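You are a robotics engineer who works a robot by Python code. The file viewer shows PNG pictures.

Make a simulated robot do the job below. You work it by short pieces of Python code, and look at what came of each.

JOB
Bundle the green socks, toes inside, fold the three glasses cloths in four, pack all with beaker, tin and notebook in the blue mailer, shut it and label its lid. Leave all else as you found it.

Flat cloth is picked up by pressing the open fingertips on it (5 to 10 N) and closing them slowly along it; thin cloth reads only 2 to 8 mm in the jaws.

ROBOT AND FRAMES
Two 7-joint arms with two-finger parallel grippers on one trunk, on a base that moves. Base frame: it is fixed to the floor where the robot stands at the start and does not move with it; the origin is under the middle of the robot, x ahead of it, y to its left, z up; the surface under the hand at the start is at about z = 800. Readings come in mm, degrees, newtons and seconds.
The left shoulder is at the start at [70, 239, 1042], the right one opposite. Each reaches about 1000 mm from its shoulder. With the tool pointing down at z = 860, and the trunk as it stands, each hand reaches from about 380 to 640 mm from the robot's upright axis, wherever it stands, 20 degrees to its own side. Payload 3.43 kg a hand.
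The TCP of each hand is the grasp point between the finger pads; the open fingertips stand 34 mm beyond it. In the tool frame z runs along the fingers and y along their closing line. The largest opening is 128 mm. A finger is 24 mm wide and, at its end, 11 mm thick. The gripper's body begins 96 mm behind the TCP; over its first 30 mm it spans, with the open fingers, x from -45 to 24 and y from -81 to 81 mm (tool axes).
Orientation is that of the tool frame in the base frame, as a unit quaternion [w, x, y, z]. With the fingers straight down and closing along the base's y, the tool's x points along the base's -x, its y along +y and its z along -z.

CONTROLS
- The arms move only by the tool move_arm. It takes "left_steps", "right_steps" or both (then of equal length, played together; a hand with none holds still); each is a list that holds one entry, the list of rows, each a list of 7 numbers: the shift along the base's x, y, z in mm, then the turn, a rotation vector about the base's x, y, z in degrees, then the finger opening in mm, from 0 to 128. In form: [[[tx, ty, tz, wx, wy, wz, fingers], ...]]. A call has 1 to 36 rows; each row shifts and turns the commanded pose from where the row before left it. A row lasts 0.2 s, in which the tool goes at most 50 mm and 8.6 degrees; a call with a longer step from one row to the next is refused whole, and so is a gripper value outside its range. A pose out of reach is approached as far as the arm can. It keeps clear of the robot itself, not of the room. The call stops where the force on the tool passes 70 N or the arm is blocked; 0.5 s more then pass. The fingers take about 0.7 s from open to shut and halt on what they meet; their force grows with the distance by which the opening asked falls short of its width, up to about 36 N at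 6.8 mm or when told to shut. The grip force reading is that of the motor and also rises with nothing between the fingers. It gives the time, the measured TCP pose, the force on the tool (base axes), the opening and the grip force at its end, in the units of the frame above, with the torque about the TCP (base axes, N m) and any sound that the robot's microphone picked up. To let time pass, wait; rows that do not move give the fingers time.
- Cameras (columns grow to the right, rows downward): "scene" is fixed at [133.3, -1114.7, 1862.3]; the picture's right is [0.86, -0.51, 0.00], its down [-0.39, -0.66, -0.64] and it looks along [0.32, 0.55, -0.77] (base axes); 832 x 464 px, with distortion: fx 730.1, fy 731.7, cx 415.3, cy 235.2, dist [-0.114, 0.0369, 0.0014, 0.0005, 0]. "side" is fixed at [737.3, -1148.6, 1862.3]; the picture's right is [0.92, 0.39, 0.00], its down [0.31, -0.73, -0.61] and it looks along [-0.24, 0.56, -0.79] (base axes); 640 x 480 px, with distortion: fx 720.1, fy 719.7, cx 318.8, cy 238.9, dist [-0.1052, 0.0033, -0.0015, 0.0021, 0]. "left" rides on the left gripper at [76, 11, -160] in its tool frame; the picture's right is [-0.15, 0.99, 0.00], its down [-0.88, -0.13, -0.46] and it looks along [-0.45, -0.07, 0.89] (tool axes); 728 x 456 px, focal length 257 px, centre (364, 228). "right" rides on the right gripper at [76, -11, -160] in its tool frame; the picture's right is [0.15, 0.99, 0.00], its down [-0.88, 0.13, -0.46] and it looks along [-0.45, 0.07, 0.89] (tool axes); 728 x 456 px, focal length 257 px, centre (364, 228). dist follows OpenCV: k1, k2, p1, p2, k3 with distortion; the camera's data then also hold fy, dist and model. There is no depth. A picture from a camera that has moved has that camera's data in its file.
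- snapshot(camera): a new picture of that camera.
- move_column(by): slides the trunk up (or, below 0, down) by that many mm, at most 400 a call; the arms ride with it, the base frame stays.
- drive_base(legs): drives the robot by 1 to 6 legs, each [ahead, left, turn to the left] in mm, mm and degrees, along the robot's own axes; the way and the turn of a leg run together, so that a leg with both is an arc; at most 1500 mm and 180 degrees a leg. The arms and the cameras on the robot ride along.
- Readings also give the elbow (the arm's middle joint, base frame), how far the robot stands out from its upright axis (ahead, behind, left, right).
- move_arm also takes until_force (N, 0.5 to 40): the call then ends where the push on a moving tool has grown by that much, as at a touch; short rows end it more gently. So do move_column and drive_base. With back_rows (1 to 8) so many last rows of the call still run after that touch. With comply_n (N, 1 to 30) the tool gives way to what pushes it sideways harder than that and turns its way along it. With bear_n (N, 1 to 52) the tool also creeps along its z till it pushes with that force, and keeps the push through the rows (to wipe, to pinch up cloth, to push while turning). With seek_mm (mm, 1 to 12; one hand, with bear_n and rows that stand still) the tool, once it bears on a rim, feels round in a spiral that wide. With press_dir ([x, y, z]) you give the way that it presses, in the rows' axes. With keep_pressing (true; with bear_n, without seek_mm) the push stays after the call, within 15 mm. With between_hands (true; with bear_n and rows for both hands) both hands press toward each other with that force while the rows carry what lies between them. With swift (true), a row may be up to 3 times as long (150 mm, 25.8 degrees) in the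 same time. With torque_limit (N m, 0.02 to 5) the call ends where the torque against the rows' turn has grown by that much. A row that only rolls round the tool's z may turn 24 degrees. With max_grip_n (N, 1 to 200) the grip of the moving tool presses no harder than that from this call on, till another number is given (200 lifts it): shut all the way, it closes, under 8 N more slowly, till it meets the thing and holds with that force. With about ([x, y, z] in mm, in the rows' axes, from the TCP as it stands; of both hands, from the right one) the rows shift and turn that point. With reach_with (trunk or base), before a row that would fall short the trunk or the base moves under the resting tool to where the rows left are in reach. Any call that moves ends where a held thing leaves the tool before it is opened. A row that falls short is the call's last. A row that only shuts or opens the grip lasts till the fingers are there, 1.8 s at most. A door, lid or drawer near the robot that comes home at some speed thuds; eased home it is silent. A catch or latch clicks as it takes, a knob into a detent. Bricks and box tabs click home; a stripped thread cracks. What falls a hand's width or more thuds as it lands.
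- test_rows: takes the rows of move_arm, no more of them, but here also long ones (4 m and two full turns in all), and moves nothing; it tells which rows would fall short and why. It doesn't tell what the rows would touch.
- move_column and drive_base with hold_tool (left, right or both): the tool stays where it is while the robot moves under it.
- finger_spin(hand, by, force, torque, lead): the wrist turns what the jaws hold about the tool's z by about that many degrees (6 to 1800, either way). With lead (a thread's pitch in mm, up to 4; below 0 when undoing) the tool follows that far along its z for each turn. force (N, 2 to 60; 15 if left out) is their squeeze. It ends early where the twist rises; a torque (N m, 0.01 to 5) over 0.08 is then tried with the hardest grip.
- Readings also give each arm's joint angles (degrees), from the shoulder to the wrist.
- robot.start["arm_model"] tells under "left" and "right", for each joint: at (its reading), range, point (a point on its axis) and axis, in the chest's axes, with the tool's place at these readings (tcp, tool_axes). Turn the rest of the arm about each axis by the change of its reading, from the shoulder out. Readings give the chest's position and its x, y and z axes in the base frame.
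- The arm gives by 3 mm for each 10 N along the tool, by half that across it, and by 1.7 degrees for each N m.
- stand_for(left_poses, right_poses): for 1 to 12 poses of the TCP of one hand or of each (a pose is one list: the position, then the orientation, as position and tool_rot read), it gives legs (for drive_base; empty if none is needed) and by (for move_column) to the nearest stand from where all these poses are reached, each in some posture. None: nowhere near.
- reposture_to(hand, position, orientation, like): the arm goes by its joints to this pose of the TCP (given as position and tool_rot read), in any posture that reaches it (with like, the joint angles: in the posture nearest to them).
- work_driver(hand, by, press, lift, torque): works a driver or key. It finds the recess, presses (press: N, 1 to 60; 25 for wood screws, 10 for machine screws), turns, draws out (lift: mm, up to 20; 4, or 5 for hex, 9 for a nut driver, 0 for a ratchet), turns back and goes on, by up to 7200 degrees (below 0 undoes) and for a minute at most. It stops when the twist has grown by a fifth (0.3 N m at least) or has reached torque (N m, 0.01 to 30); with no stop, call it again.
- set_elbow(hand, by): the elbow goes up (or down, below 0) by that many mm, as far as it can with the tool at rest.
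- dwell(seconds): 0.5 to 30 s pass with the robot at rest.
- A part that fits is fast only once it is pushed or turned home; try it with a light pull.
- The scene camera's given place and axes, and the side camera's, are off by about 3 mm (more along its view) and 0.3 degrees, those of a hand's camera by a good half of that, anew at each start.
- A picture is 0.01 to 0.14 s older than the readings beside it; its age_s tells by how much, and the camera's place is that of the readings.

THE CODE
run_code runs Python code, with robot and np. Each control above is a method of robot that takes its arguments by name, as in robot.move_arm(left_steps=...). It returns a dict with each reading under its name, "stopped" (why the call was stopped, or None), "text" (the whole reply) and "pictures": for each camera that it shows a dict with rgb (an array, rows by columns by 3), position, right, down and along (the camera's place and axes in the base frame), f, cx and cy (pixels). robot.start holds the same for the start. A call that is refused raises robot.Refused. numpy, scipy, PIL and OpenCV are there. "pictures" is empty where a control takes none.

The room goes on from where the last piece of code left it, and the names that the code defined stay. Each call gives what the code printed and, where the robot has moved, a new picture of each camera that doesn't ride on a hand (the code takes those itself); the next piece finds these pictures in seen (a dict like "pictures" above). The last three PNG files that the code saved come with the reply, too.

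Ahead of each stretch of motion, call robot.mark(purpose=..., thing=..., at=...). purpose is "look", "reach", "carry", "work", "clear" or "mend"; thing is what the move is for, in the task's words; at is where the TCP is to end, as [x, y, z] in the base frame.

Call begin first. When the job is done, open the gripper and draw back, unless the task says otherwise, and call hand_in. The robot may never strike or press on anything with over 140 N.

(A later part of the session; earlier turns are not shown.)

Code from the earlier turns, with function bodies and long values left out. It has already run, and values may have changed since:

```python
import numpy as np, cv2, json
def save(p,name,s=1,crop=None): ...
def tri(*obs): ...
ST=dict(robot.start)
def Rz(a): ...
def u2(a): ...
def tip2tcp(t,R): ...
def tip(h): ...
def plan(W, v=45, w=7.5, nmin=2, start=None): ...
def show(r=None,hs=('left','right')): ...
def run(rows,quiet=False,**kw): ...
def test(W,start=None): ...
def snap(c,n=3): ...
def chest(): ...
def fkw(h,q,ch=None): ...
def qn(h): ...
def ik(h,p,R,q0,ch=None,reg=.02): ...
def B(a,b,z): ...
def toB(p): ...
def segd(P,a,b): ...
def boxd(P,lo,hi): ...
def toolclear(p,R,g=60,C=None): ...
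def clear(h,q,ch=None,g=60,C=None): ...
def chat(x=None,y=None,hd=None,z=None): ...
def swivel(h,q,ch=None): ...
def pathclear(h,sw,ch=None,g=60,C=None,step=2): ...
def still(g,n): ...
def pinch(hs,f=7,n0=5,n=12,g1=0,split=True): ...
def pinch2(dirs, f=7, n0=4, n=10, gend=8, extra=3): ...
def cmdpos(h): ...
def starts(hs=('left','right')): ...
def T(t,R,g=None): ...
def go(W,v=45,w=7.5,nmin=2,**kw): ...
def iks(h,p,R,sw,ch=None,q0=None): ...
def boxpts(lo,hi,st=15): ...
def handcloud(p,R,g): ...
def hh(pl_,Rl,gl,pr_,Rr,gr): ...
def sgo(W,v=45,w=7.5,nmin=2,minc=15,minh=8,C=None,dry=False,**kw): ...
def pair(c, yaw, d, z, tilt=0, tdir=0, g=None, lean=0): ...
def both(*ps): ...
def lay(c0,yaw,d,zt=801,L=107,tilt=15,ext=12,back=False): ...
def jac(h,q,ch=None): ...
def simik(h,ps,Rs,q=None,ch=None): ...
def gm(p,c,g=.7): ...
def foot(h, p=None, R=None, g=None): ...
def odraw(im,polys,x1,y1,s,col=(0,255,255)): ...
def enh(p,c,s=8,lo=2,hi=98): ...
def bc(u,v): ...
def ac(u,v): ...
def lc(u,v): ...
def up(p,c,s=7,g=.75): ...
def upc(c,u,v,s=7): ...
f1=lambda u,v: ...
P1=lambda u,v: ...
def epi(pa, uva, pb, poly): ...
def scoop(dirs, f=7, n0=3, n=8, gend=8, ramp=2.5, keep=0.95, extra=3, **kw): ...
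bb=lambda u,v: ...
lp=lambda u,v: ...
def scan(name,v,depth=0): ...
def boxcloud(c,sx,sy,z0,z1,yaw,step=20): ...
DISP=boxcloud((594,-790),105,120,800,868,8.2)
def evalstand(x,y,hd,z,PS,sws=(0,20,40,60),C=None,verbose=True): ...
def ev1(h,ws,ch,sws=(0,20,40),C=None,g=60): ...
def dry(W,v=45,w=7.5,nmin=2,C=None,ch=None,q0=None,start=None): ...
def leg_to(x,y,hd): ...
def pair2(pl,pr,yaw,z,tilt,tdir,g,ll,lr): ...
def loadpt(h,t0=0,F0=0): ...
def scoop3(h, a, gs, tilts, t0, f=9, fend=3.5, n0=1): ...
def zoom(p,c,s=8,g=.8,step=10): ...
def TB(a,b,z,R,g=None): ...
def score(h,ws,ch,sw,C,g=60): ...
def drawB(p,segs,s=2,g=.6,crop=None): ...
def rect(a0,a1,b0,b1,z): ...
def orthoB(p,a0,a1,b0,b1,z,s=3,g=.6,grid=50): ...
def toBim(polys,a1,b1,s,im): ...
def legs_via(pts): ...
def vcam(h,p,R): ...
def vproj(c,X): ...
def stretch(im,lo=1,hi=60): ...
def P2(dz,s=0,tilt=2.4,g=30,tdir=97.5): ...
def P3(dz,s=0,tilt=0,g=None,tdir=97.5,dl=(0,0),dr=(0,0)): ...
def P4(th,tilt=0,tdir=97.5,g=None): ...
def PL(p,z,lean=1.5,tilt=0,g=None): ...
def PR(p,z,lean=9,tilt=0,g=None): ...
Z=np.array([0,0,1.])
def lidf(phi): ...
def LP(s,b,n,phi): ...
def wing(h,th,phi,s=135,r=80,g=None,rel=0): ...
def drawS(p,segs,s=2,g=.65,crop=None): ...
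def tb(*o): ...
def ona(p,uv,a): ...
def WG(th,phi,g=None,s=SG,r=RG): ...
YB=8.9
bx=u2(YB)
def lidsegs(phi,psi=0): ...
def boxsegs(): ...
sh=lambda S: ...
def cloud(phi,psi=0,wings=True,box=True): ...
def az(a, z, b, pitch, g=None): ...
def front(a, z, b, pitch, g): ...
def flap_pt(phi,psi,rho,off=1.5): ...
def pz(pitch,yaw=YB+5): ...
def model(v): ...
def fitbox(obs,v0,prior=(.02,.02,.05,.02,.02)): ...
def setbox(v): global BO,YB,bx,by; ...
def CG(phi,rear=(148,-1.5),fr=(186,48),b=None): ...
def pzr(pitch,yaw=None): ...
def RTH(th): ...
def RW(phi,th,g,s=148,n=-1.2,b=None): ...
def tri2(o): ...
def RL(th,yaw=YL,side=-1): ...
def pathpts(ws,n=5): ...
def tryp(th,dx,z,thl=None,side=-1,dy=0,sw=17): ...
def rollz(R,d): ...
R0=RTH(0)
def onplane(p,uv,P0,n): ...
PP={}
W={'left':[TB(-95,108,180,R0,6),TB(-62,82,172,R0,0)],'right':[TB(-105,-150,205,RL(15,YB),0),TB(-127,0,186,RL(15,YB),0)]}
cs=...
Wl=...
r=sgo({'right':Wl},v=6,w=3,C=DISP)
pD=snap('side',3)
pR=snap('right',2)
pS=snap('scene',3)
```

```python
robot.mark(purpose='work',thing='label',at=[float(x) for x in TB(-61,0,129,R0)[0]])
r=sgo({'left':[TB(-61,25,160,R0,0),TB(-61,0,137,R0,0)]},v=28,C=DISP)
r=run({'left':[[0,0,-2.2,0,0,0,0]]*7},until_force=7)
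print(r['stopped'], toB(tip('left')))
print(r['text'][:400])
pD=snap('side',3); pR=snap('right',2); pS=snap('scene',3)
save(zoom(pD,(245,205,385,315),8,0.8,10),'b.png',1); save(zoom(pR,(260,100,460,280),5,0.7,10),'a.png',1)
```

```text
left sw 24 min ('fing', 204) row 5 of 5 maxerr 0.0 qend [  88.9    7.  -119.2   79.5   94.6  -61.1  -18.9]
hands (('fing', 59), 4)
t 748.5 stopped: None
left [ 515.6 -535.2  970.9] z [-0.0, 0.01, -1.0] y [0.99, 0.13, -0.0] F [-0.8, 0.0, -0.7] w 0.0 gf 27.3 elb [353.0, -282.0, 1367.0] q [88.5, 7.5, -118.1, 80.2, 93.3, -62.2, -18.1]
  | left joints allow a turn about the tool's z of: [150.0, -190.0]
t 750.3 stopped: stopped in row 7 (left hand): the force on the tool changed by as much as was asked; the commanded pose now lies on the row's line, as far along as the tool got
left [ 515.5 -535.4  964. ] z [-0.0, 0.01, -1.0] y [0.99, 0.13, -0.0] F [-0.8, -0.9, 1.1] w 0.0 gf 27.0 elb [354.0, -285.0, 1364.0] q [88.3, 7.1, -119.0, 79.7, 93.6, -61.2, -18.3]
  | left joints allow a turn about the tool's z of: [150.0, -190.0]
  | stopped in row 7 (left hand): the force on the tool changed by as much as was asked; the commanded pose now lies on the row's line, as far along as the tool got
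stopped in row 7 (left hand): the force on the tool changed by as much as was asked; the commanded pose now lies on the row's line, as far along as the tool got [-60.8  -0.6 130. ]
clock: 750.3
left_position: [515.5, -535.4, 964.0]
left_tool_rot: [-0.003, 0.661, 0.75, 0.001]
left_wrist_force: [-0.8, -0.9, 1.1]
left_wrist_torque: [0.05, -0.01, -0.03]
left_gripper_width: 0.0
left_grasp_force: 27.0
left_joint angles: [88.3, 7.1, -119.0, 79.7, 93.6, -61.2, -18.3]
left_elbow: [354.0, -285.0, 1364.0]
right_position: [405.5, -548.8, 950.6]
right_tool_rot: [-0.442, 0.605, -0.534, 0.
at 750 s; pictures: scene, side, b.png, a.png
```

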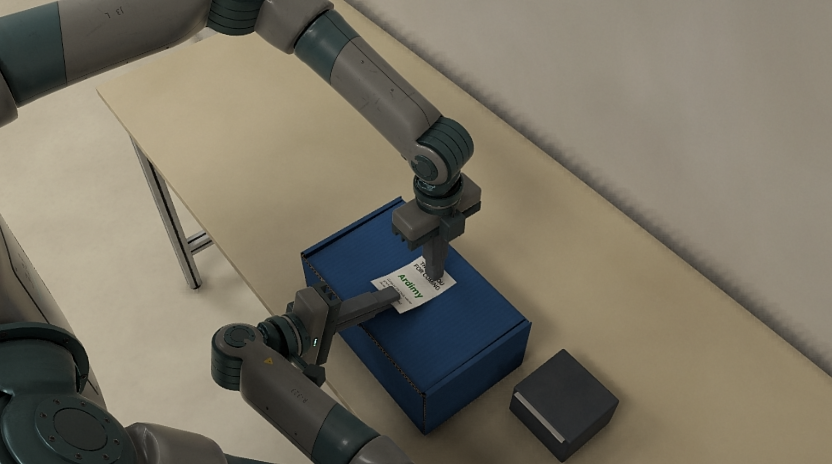

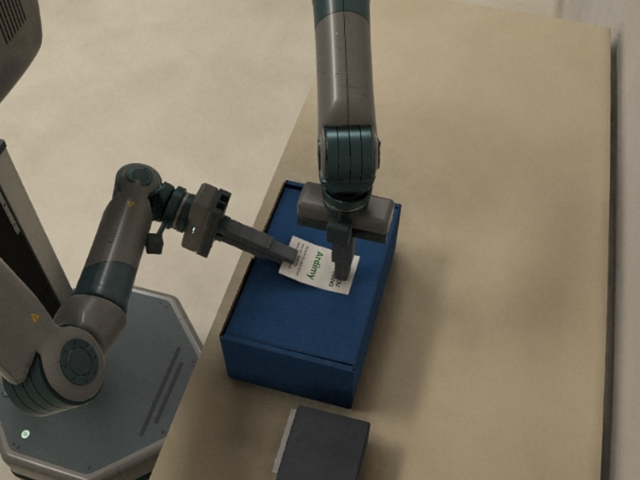

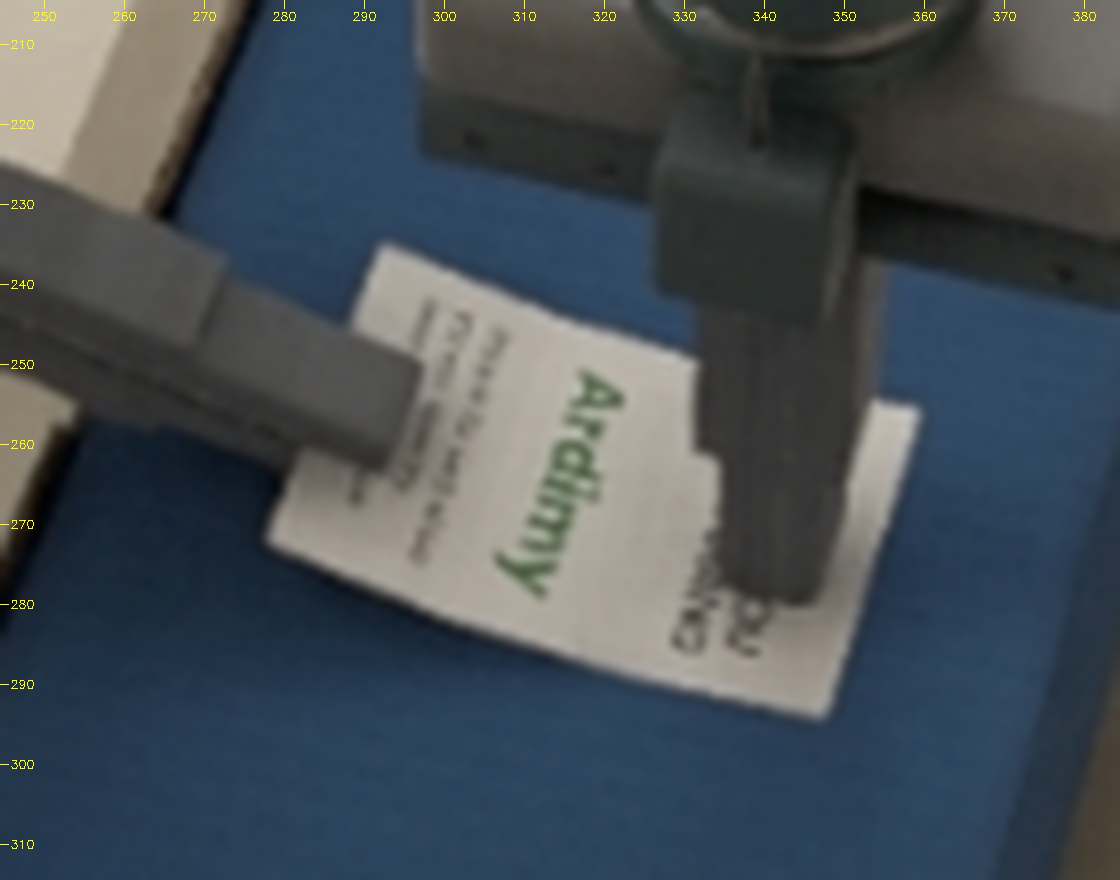

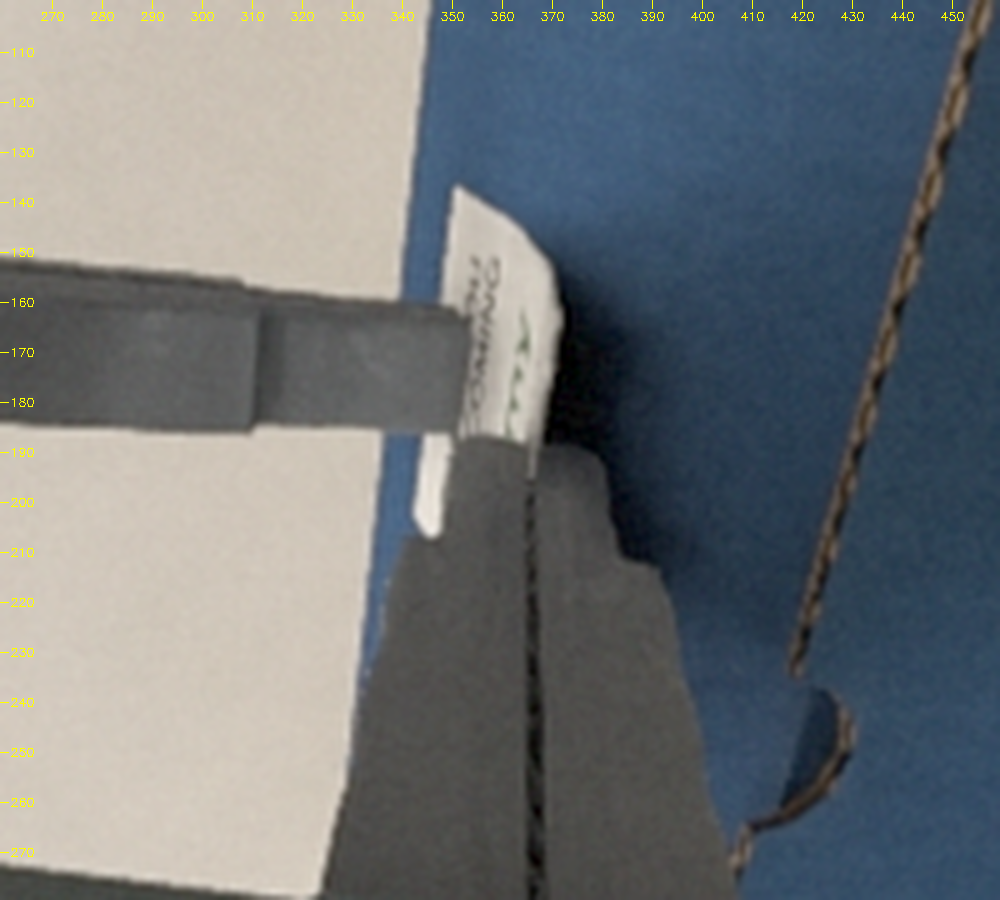

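```python
Rr=RL(17.5,YB); zr=Rr[:,2]
r1=[[*(0.3*bx+2.5*Z),0,0,0,0],[*(0.3*bx+2.0*Z),0,0,0,0],[0,0,0,0,0,0,13]]
l1=[[0,0,-1.2,0,0,0,0],[0,0,-0.8,0,0,0,0],[0,0,0,0,0,0,0]]
Wo=[TB(-158,0,149,Rr,13),TB(-178,-4,158,RL(19,YB),16),TB(-190,-70,185,RL(24,YB),26),TB(-190,-190,215,RL(30,YB),40)]
dry({'right':Wo},v=25,w=4,C=cloud(0,90))
rows=plan({'right':Wo},v=25,w=4)
print(robot.test_rows(right_steps=[[list(map(float,r_)) for r_ in rows['right']]])['text'])
robot.mark(purpose='clear',thing='label',at=[float(x) for x in Wo[-1][0]])
r=run({'left':l1,'right':r1})
print(r['stopped'],toB(tip('right')),toB(tip('left')))
pR=snap('right',2); save(zoom(pR,(260,100,460,280),5,0.7,10),'a.png',1)
```

```text
right N 11 min (('fing', 0), 0) sw -28->-7 qend [ 43.  47. -97. 145. -22. -99.   2.] margin [104.  40.  45.  -1. 126.   7. 166.]
every row is in reach
t 751.3 stopped: None
left [ 515.5 -535.3  963.7] z [-0.0, 0.0, -1.0] y [0.99, 0.13, 0.0] F [-1.2, -0.9, 4.1] w 0.0 gf 27.2 elb [354.0, -284.0, 1363.0] q [88.3, 7.2, -118.9, 79.6, 93.5, -61.2, -18.4]
right [ 405.5 -549.1  955.8] z [0.95, 0.12, -0.3] y [-0.3, -0.04, -0.95] F [-0.1, -0.9, -1.3] w 13.2 gf 0.0 elb [268.0, -901.0, 1064.0] q [39.2, 17.2, -100.2, 112.6, -36.4, -100.5, 4.9]
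  | left joints allow a turn about the tool's z of: [150.0, -190.0]
  | right joints allow a turn about the tool's z of: [210.0, -230.0]
None [-139.2   -0.7  145.5] [-60.7  -0.6 129.7]
at 751 s; pictures: scene, side, a.png
```

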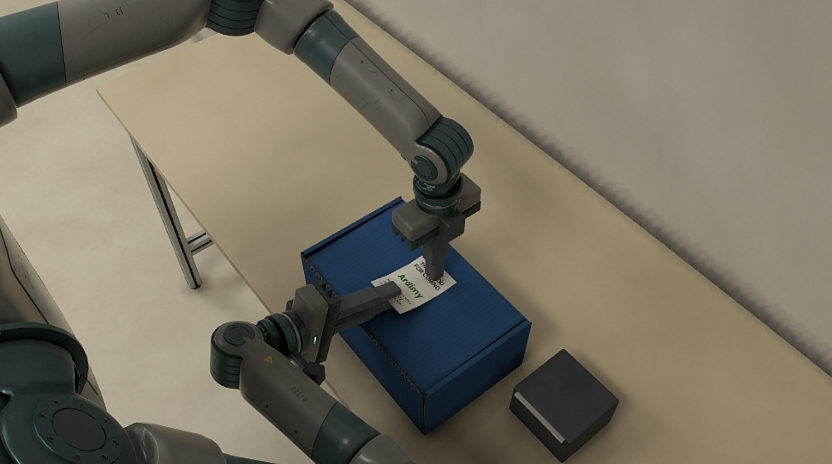

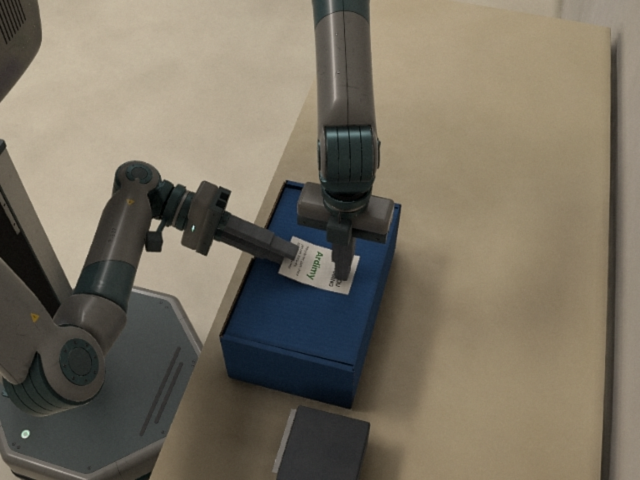

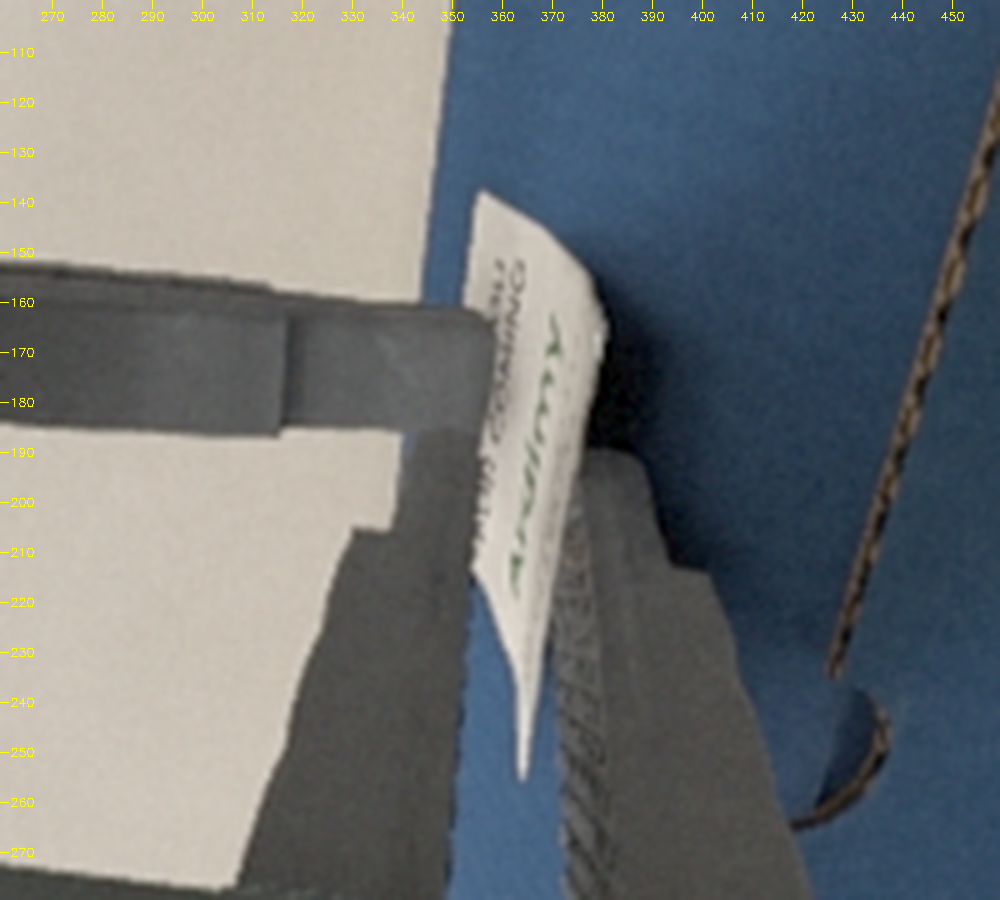

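```python
Wo=[TB(-158,0,150,Rr,13),TB(-177,-3,158,RL(18,YB),16),TB(-182,-70,180,RL(20,YB),26),TB(-170,-255,200,RL(22,YB),50)]
dry({'right':Wo},v=30,w=4,C=cloud(0,90))
robot.mark(purpose='clear',thing='label',at=[float(x) for x in Wo[-1][0]])
r=sgo({'right':Wo},v=30,w=4,C=DISP)
print(r['stopped'],toB(tip('right')),toB(tip('left')),ST['left_wrist_force'])
pD=snap('side',3); pR=snap('right',2); pS=snap('scene',3); pL=snap('left',2)
save(zoom(pD,(245,205,385,315),8,0.8,10),'b.png',1); save(zoom(pS,(340,225,480,335),8,0.8,10),'c.png',1); save(zoom(pL,(150,50,560,330),3,0.7,20),'a.png',1)
```

```text
right N 12 min (('fing', 0), 0) sw -28->12 qend [  44.   57. -103.  138.  -35.  -87.   12.] margin [103.  40.  44.   6. 125.   9. 160.]
right sw -28 min ('fing', 151) row 10 of 12 maxerr 0.0 qend [ -6.   45.4 -39.  137.4 -30.6 -63.9 -22.6]
hands (('fing', 58), 0)
t 754.9 stopped: None
right [ 408.2 -804.3 1012.6] z [0.92, 0.12, -0.37] y [-0.37, -0.05, -0.93] F [-0.7, -0.3, -1.2] w 49.1 gf 0.0 elb [185.0, -1161.0, 1176.0] q [33.6, 57.2, -90.6, 137.7, -35.7, -82.8, 6.1]
  | right joints allow a turn about the tool's z of: [270.0, -210.0]
None [-169.2 -254.1  200. ] [-60.8  -0.5 129.7] [-2.1, -0.1, 4.9]
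at 755 s; pictures: scene, side, b.png, c.png, a.png
```

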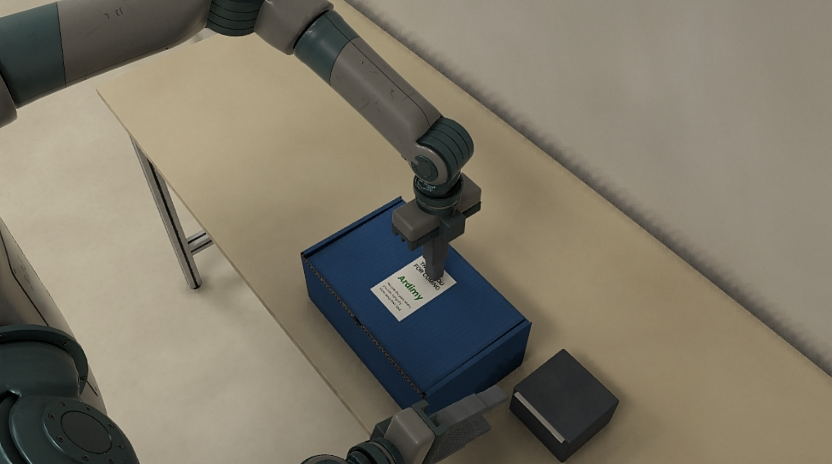

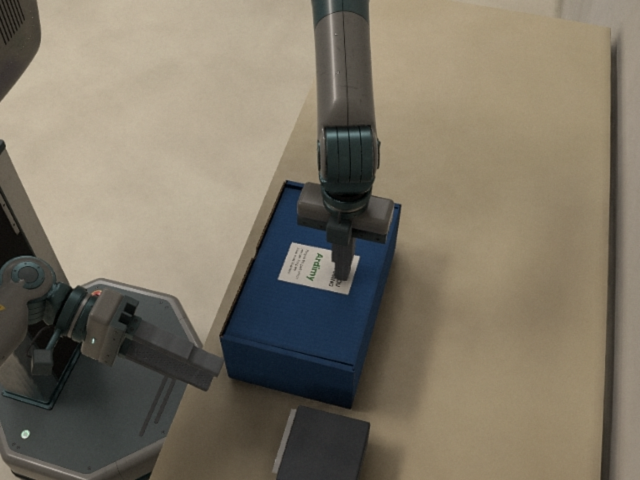

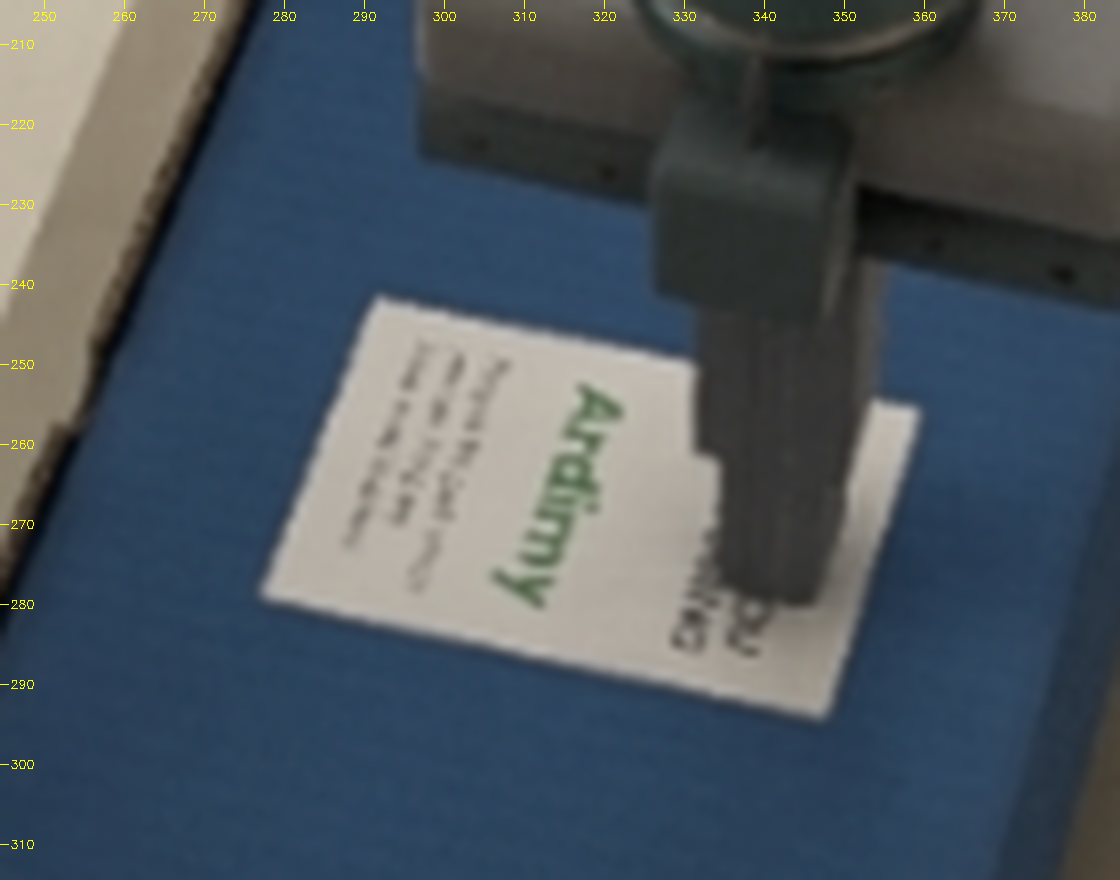

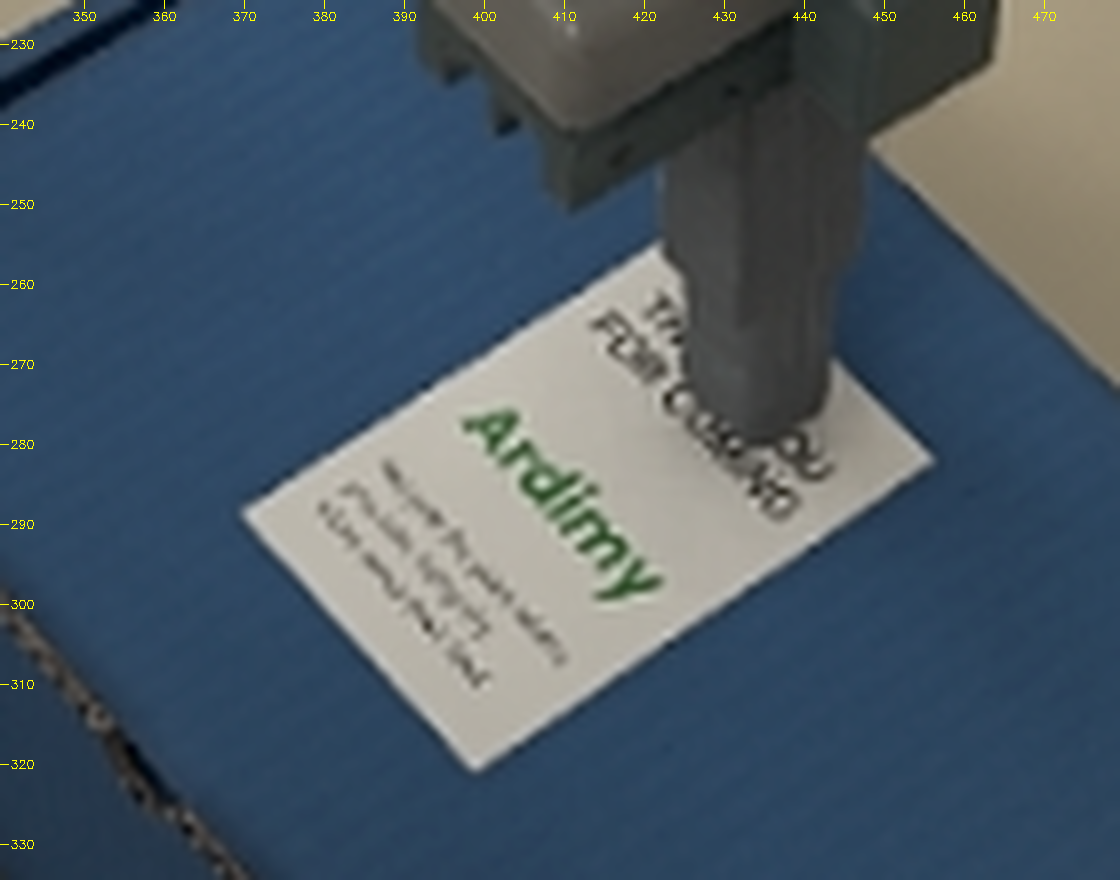

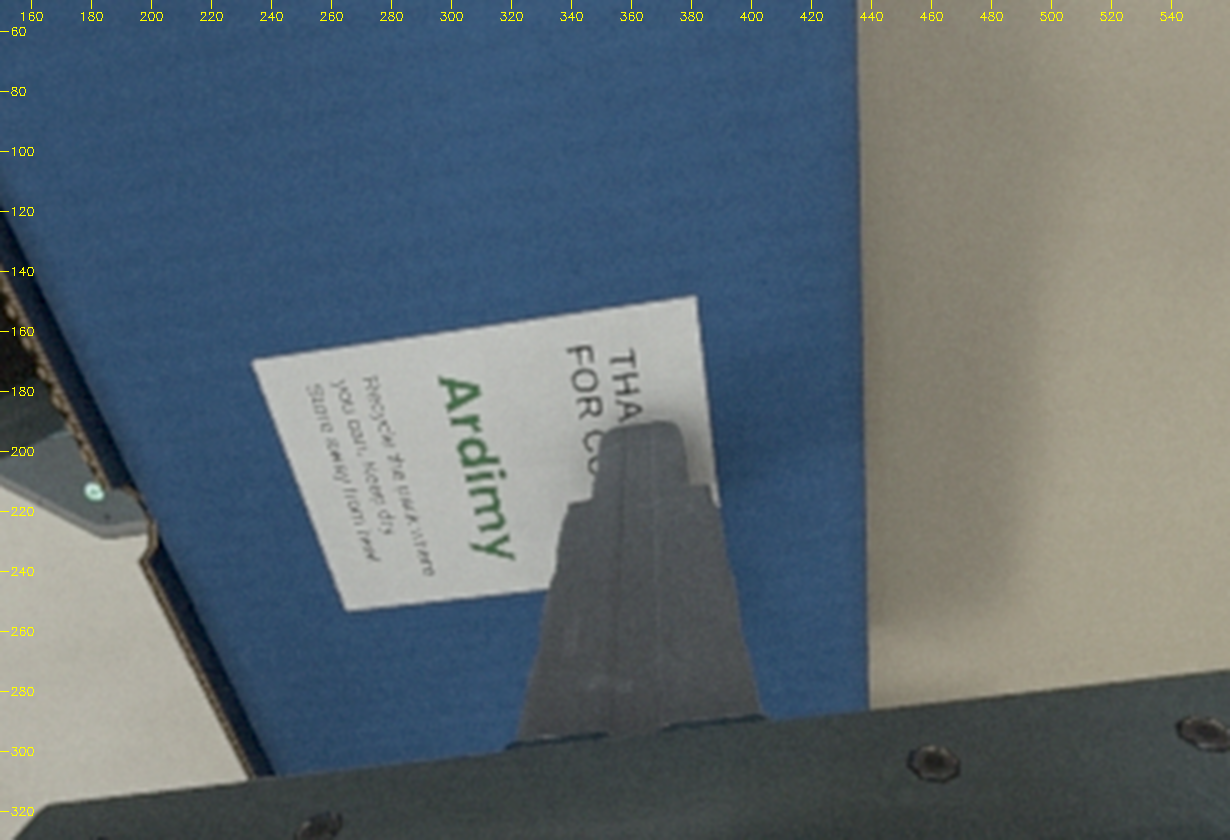

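```python
def zs(a): return 130.4+0.018*a*1.0-0.0
def dab(a,b,F=9,zl=None):
    t=toB(tip('left')); zl=zs(a) if zl is None else zl
    zt=max(t[2],zl)+8
    robot.mark(purpose='work',thing='label',at=[float(x) for x in TB(a,b,zl,R0)[0]])
    ws=[TB(t[0]+0.1*(a-t[0]),t[1]+0.1*(b-t[1]),zt,R0,0),TB(a-0.1*(a-t[0]),b-0.1*(b-t[1]),zt,R0,0),TB(a,b,zl+1.5,R0,0)]
    rows=plan({'left':ws},v=16,nmin=3)
    run(rows,quiet=True)
    r=run({'left':[[0,0,0,0,0,0,0]]*3},bear_n=F,quiet=True)
    print((a,b),len(rows['left']),'t',r['clock'],r['stopped'],toB(tip('left')),r['left_wrist_force'],r.get('left_mean force'),[l for l in r['text'].split('\n') if 'sound' in l or 'heard' in l])
dab(-99,0)
dab(-138,0)
pD=snap('side',3); pS=snap('scene',3); pL=snap('left',2)
save(zoom(pS,(290,185,545,440),4,0.8,10),'c.png',1); save(zoom(pL,(150,50,560,330),3,0.7,20),'a.png',1)
```

```text
(-99, 0) 4 t 757.5 None [-99.2  -0.3 128.2] [-0.2, 0.0, 9.4] [0.14, -0.31, 6.23] []
(-138, 0) 4 t 759.4 None [-137.9    0.8  126.7] [-0.2, 0.2, 8.9] [0.35, 0.02, 6.09] []
at 759 s; pictures: scene, side, c.png, a.png
```

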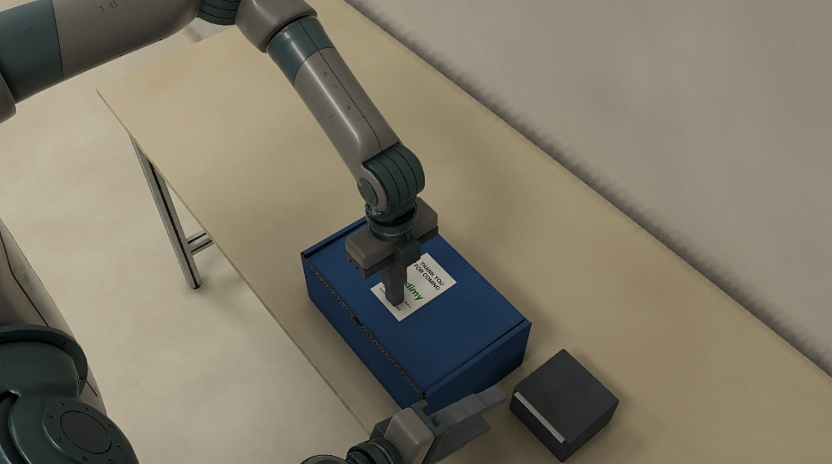

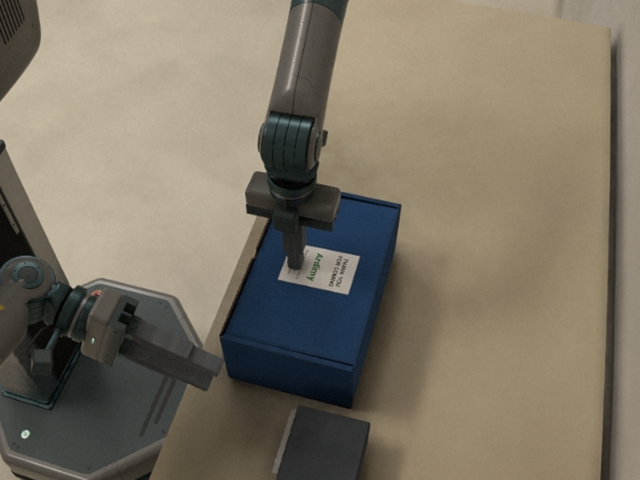

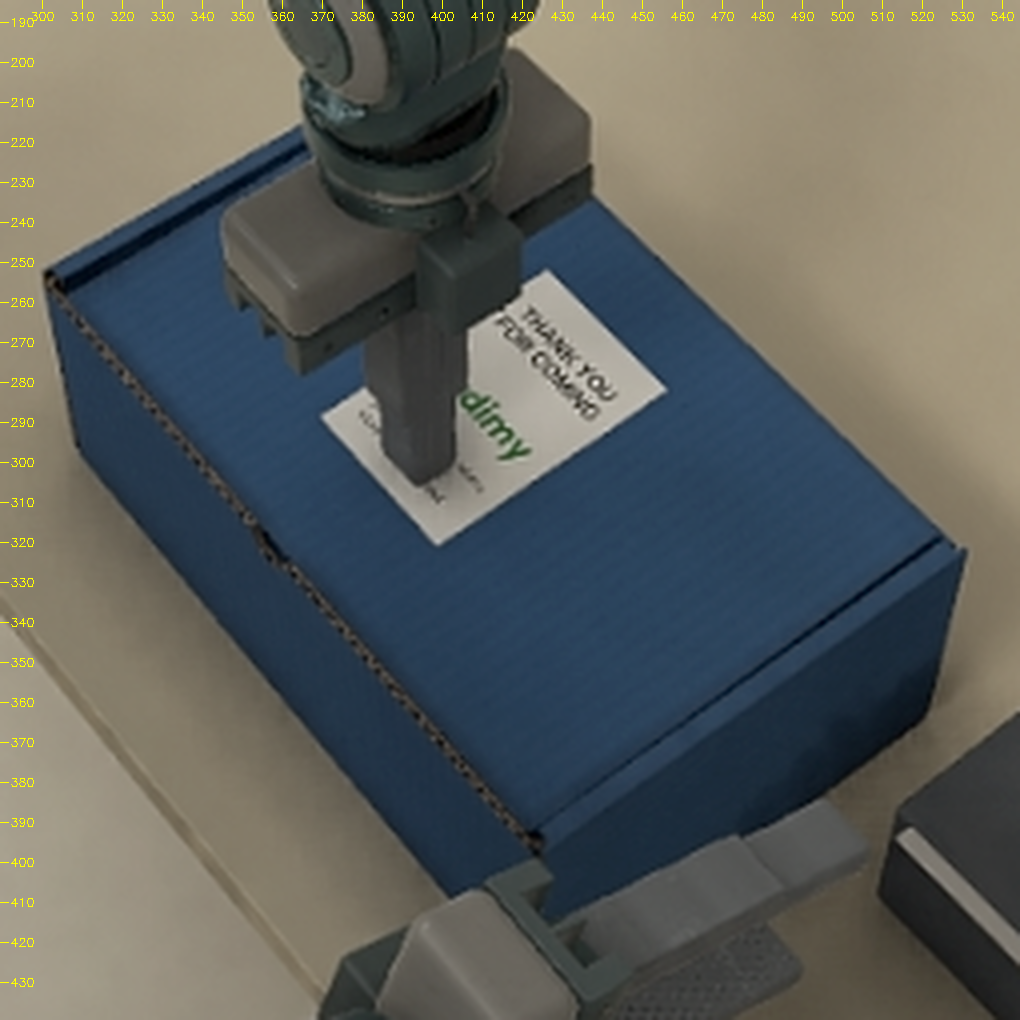

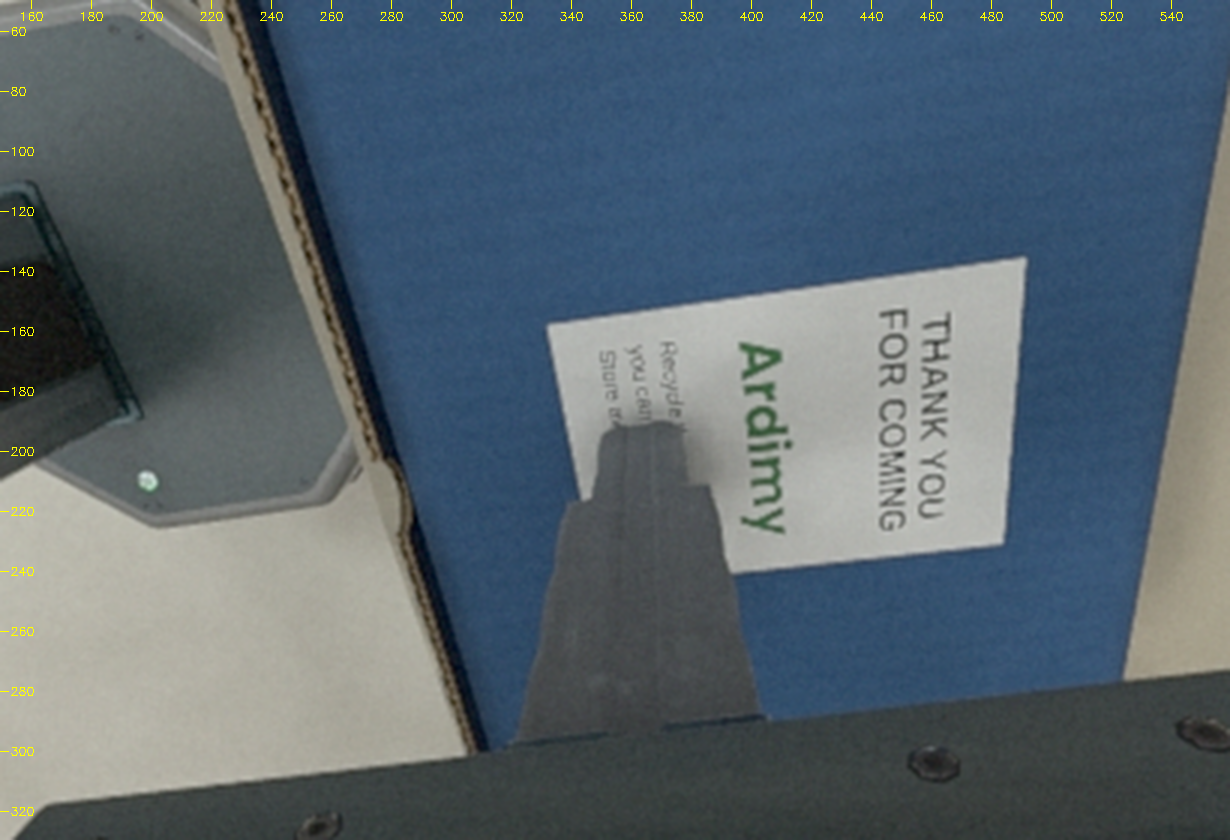

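```python
for a,b in [(-143,-24),(-56,-24),(-56,24),(-143,24)]:
    dab(a,b,F=9,zl=131.2+0.028*a)
pL=snap('left',2); save(zoom(pL,(150,50,560,330),3,0.7,20),'a.png',1)
```

```text
(-143, -24) 4 t 761.4 None [-143.5  -23.7  126.5] [-2.7, 2.3, 9.9] [-1.97, 1.84, 7.57] []
(-56, -24) 8 t 764.4 None [-57.4 -24.8 129.6] [-4.6, 1.1, 9.3] [-4.82, 0.49, 7.46] []
(-56, 24) 5 t 766.6 None [-54.4  22.9 129.8] [-0.4, -3.0, 9.5] [0.09, -3.44, 6.49] []
(-143, 24) 8 t 769.4 None [-141.2   25.5  126.6] [4.0, 1.0, 9.2] [3.97, 0.83, 7.74] []
at 769 s; pictures: scene, side, a.png
```

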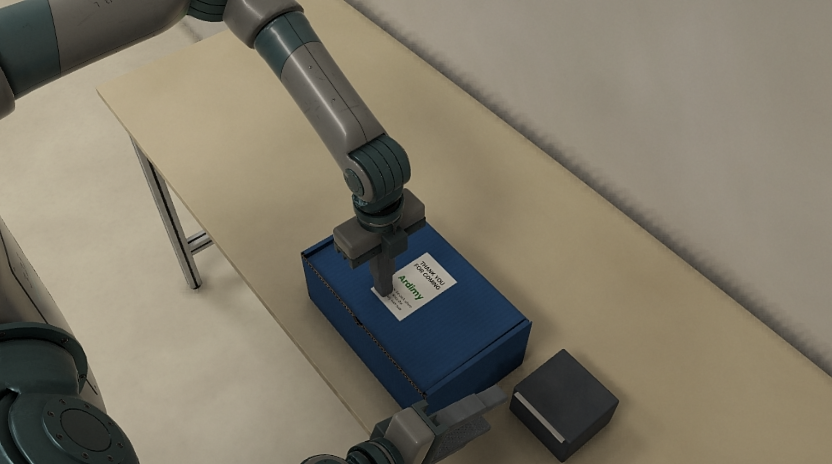

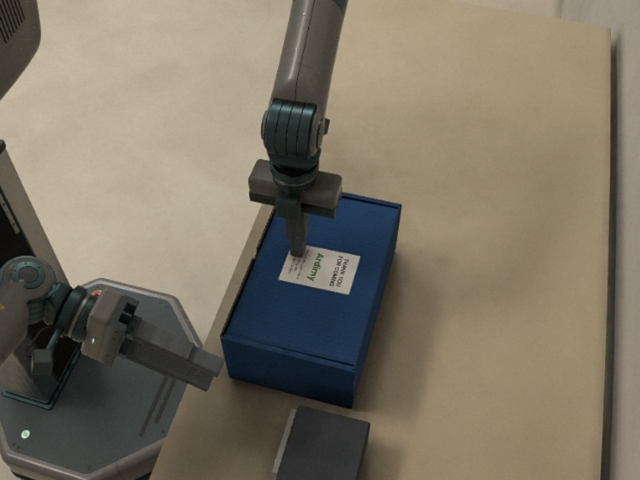

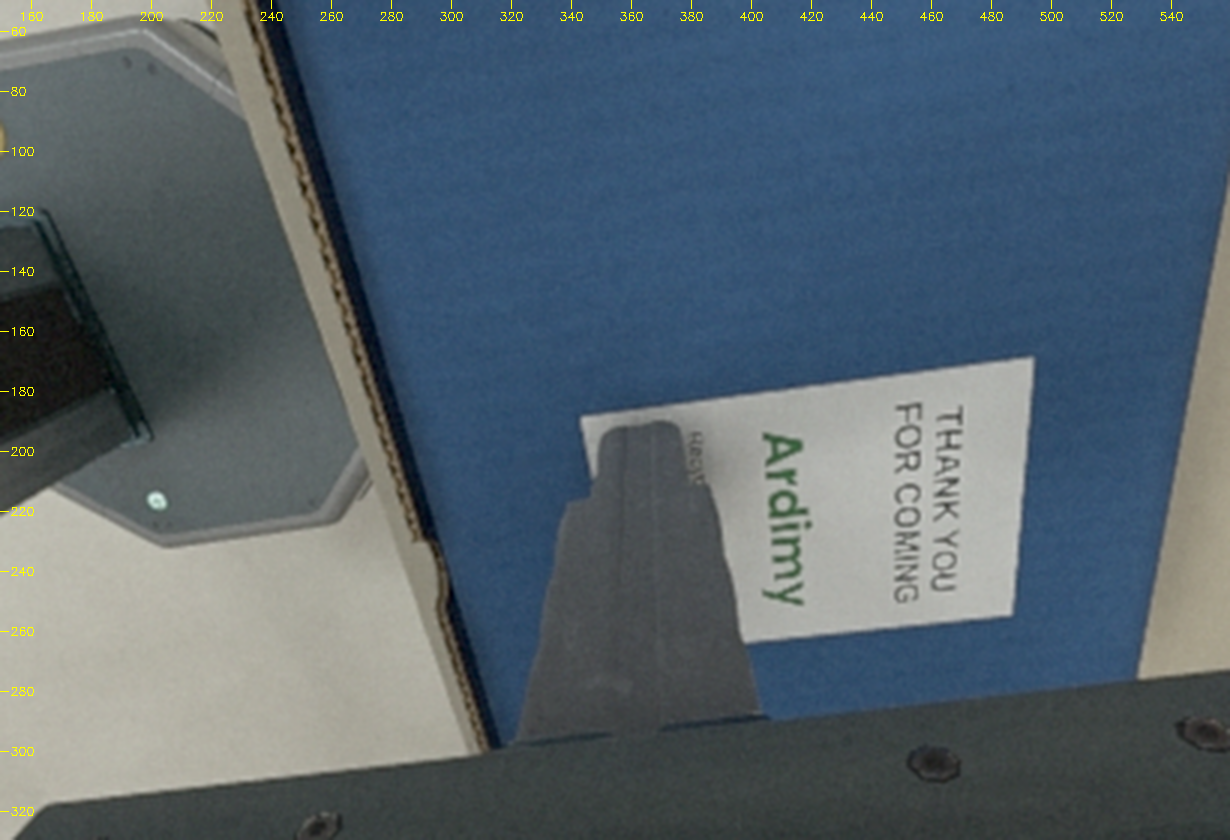

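```python
Wo=[TB(-144,30,160,R0,0),TB(-165,120,235,R0,40),TB(-180,230,265,R0,70)]
robot.mark(purpose='clear',thing='blue mailer',at=[float(x) for x in Wo[-1][0]])
r=sgo({'left':Wo},v=40,C=DISP)
print(r['stopped'],toB(tip('left')))
pD=snap('side',4); pS=snap('scene',4); pL=snap('left',3); pR=snap('right',3)
save(zoom(pS,(285,180,630,464),4,0.7,20),'a.png',1); save(zoom(pD,(195,165,415,425),4,0.7,20),'b.png',1); save(zoom(pR,(0,0,728,456),2,0.7,50),'c.png',1)
```

```text
left sw 21 min ('fing', 232) row 0 of 8 maxerr 0.0 qend [ 104.9   44.  -120.1  121.    89.3  -67.8  -16.2]
hands (('body', 187), 0)
t 771.7 stopped: None
left [ 367.4 -321.2 1097.8] z [-0.01, -0.0, -1.0] y [0.99, 0.12, -0.01] F [-0.1, -1.0, -0.1] w 69.5 gf 0.0 elb [212.0, -46.0, 1460.0] q [104.4, 44.5, -119.3, 121.4, 89.4, -68.6, -16.6]
  | left joints allow a turn about the tool's z of: [150.0, -190.0]
None [-181.3  230.2  263.8]
at 772 s; pictures: scene, side, a.png, b.png, c.png
```

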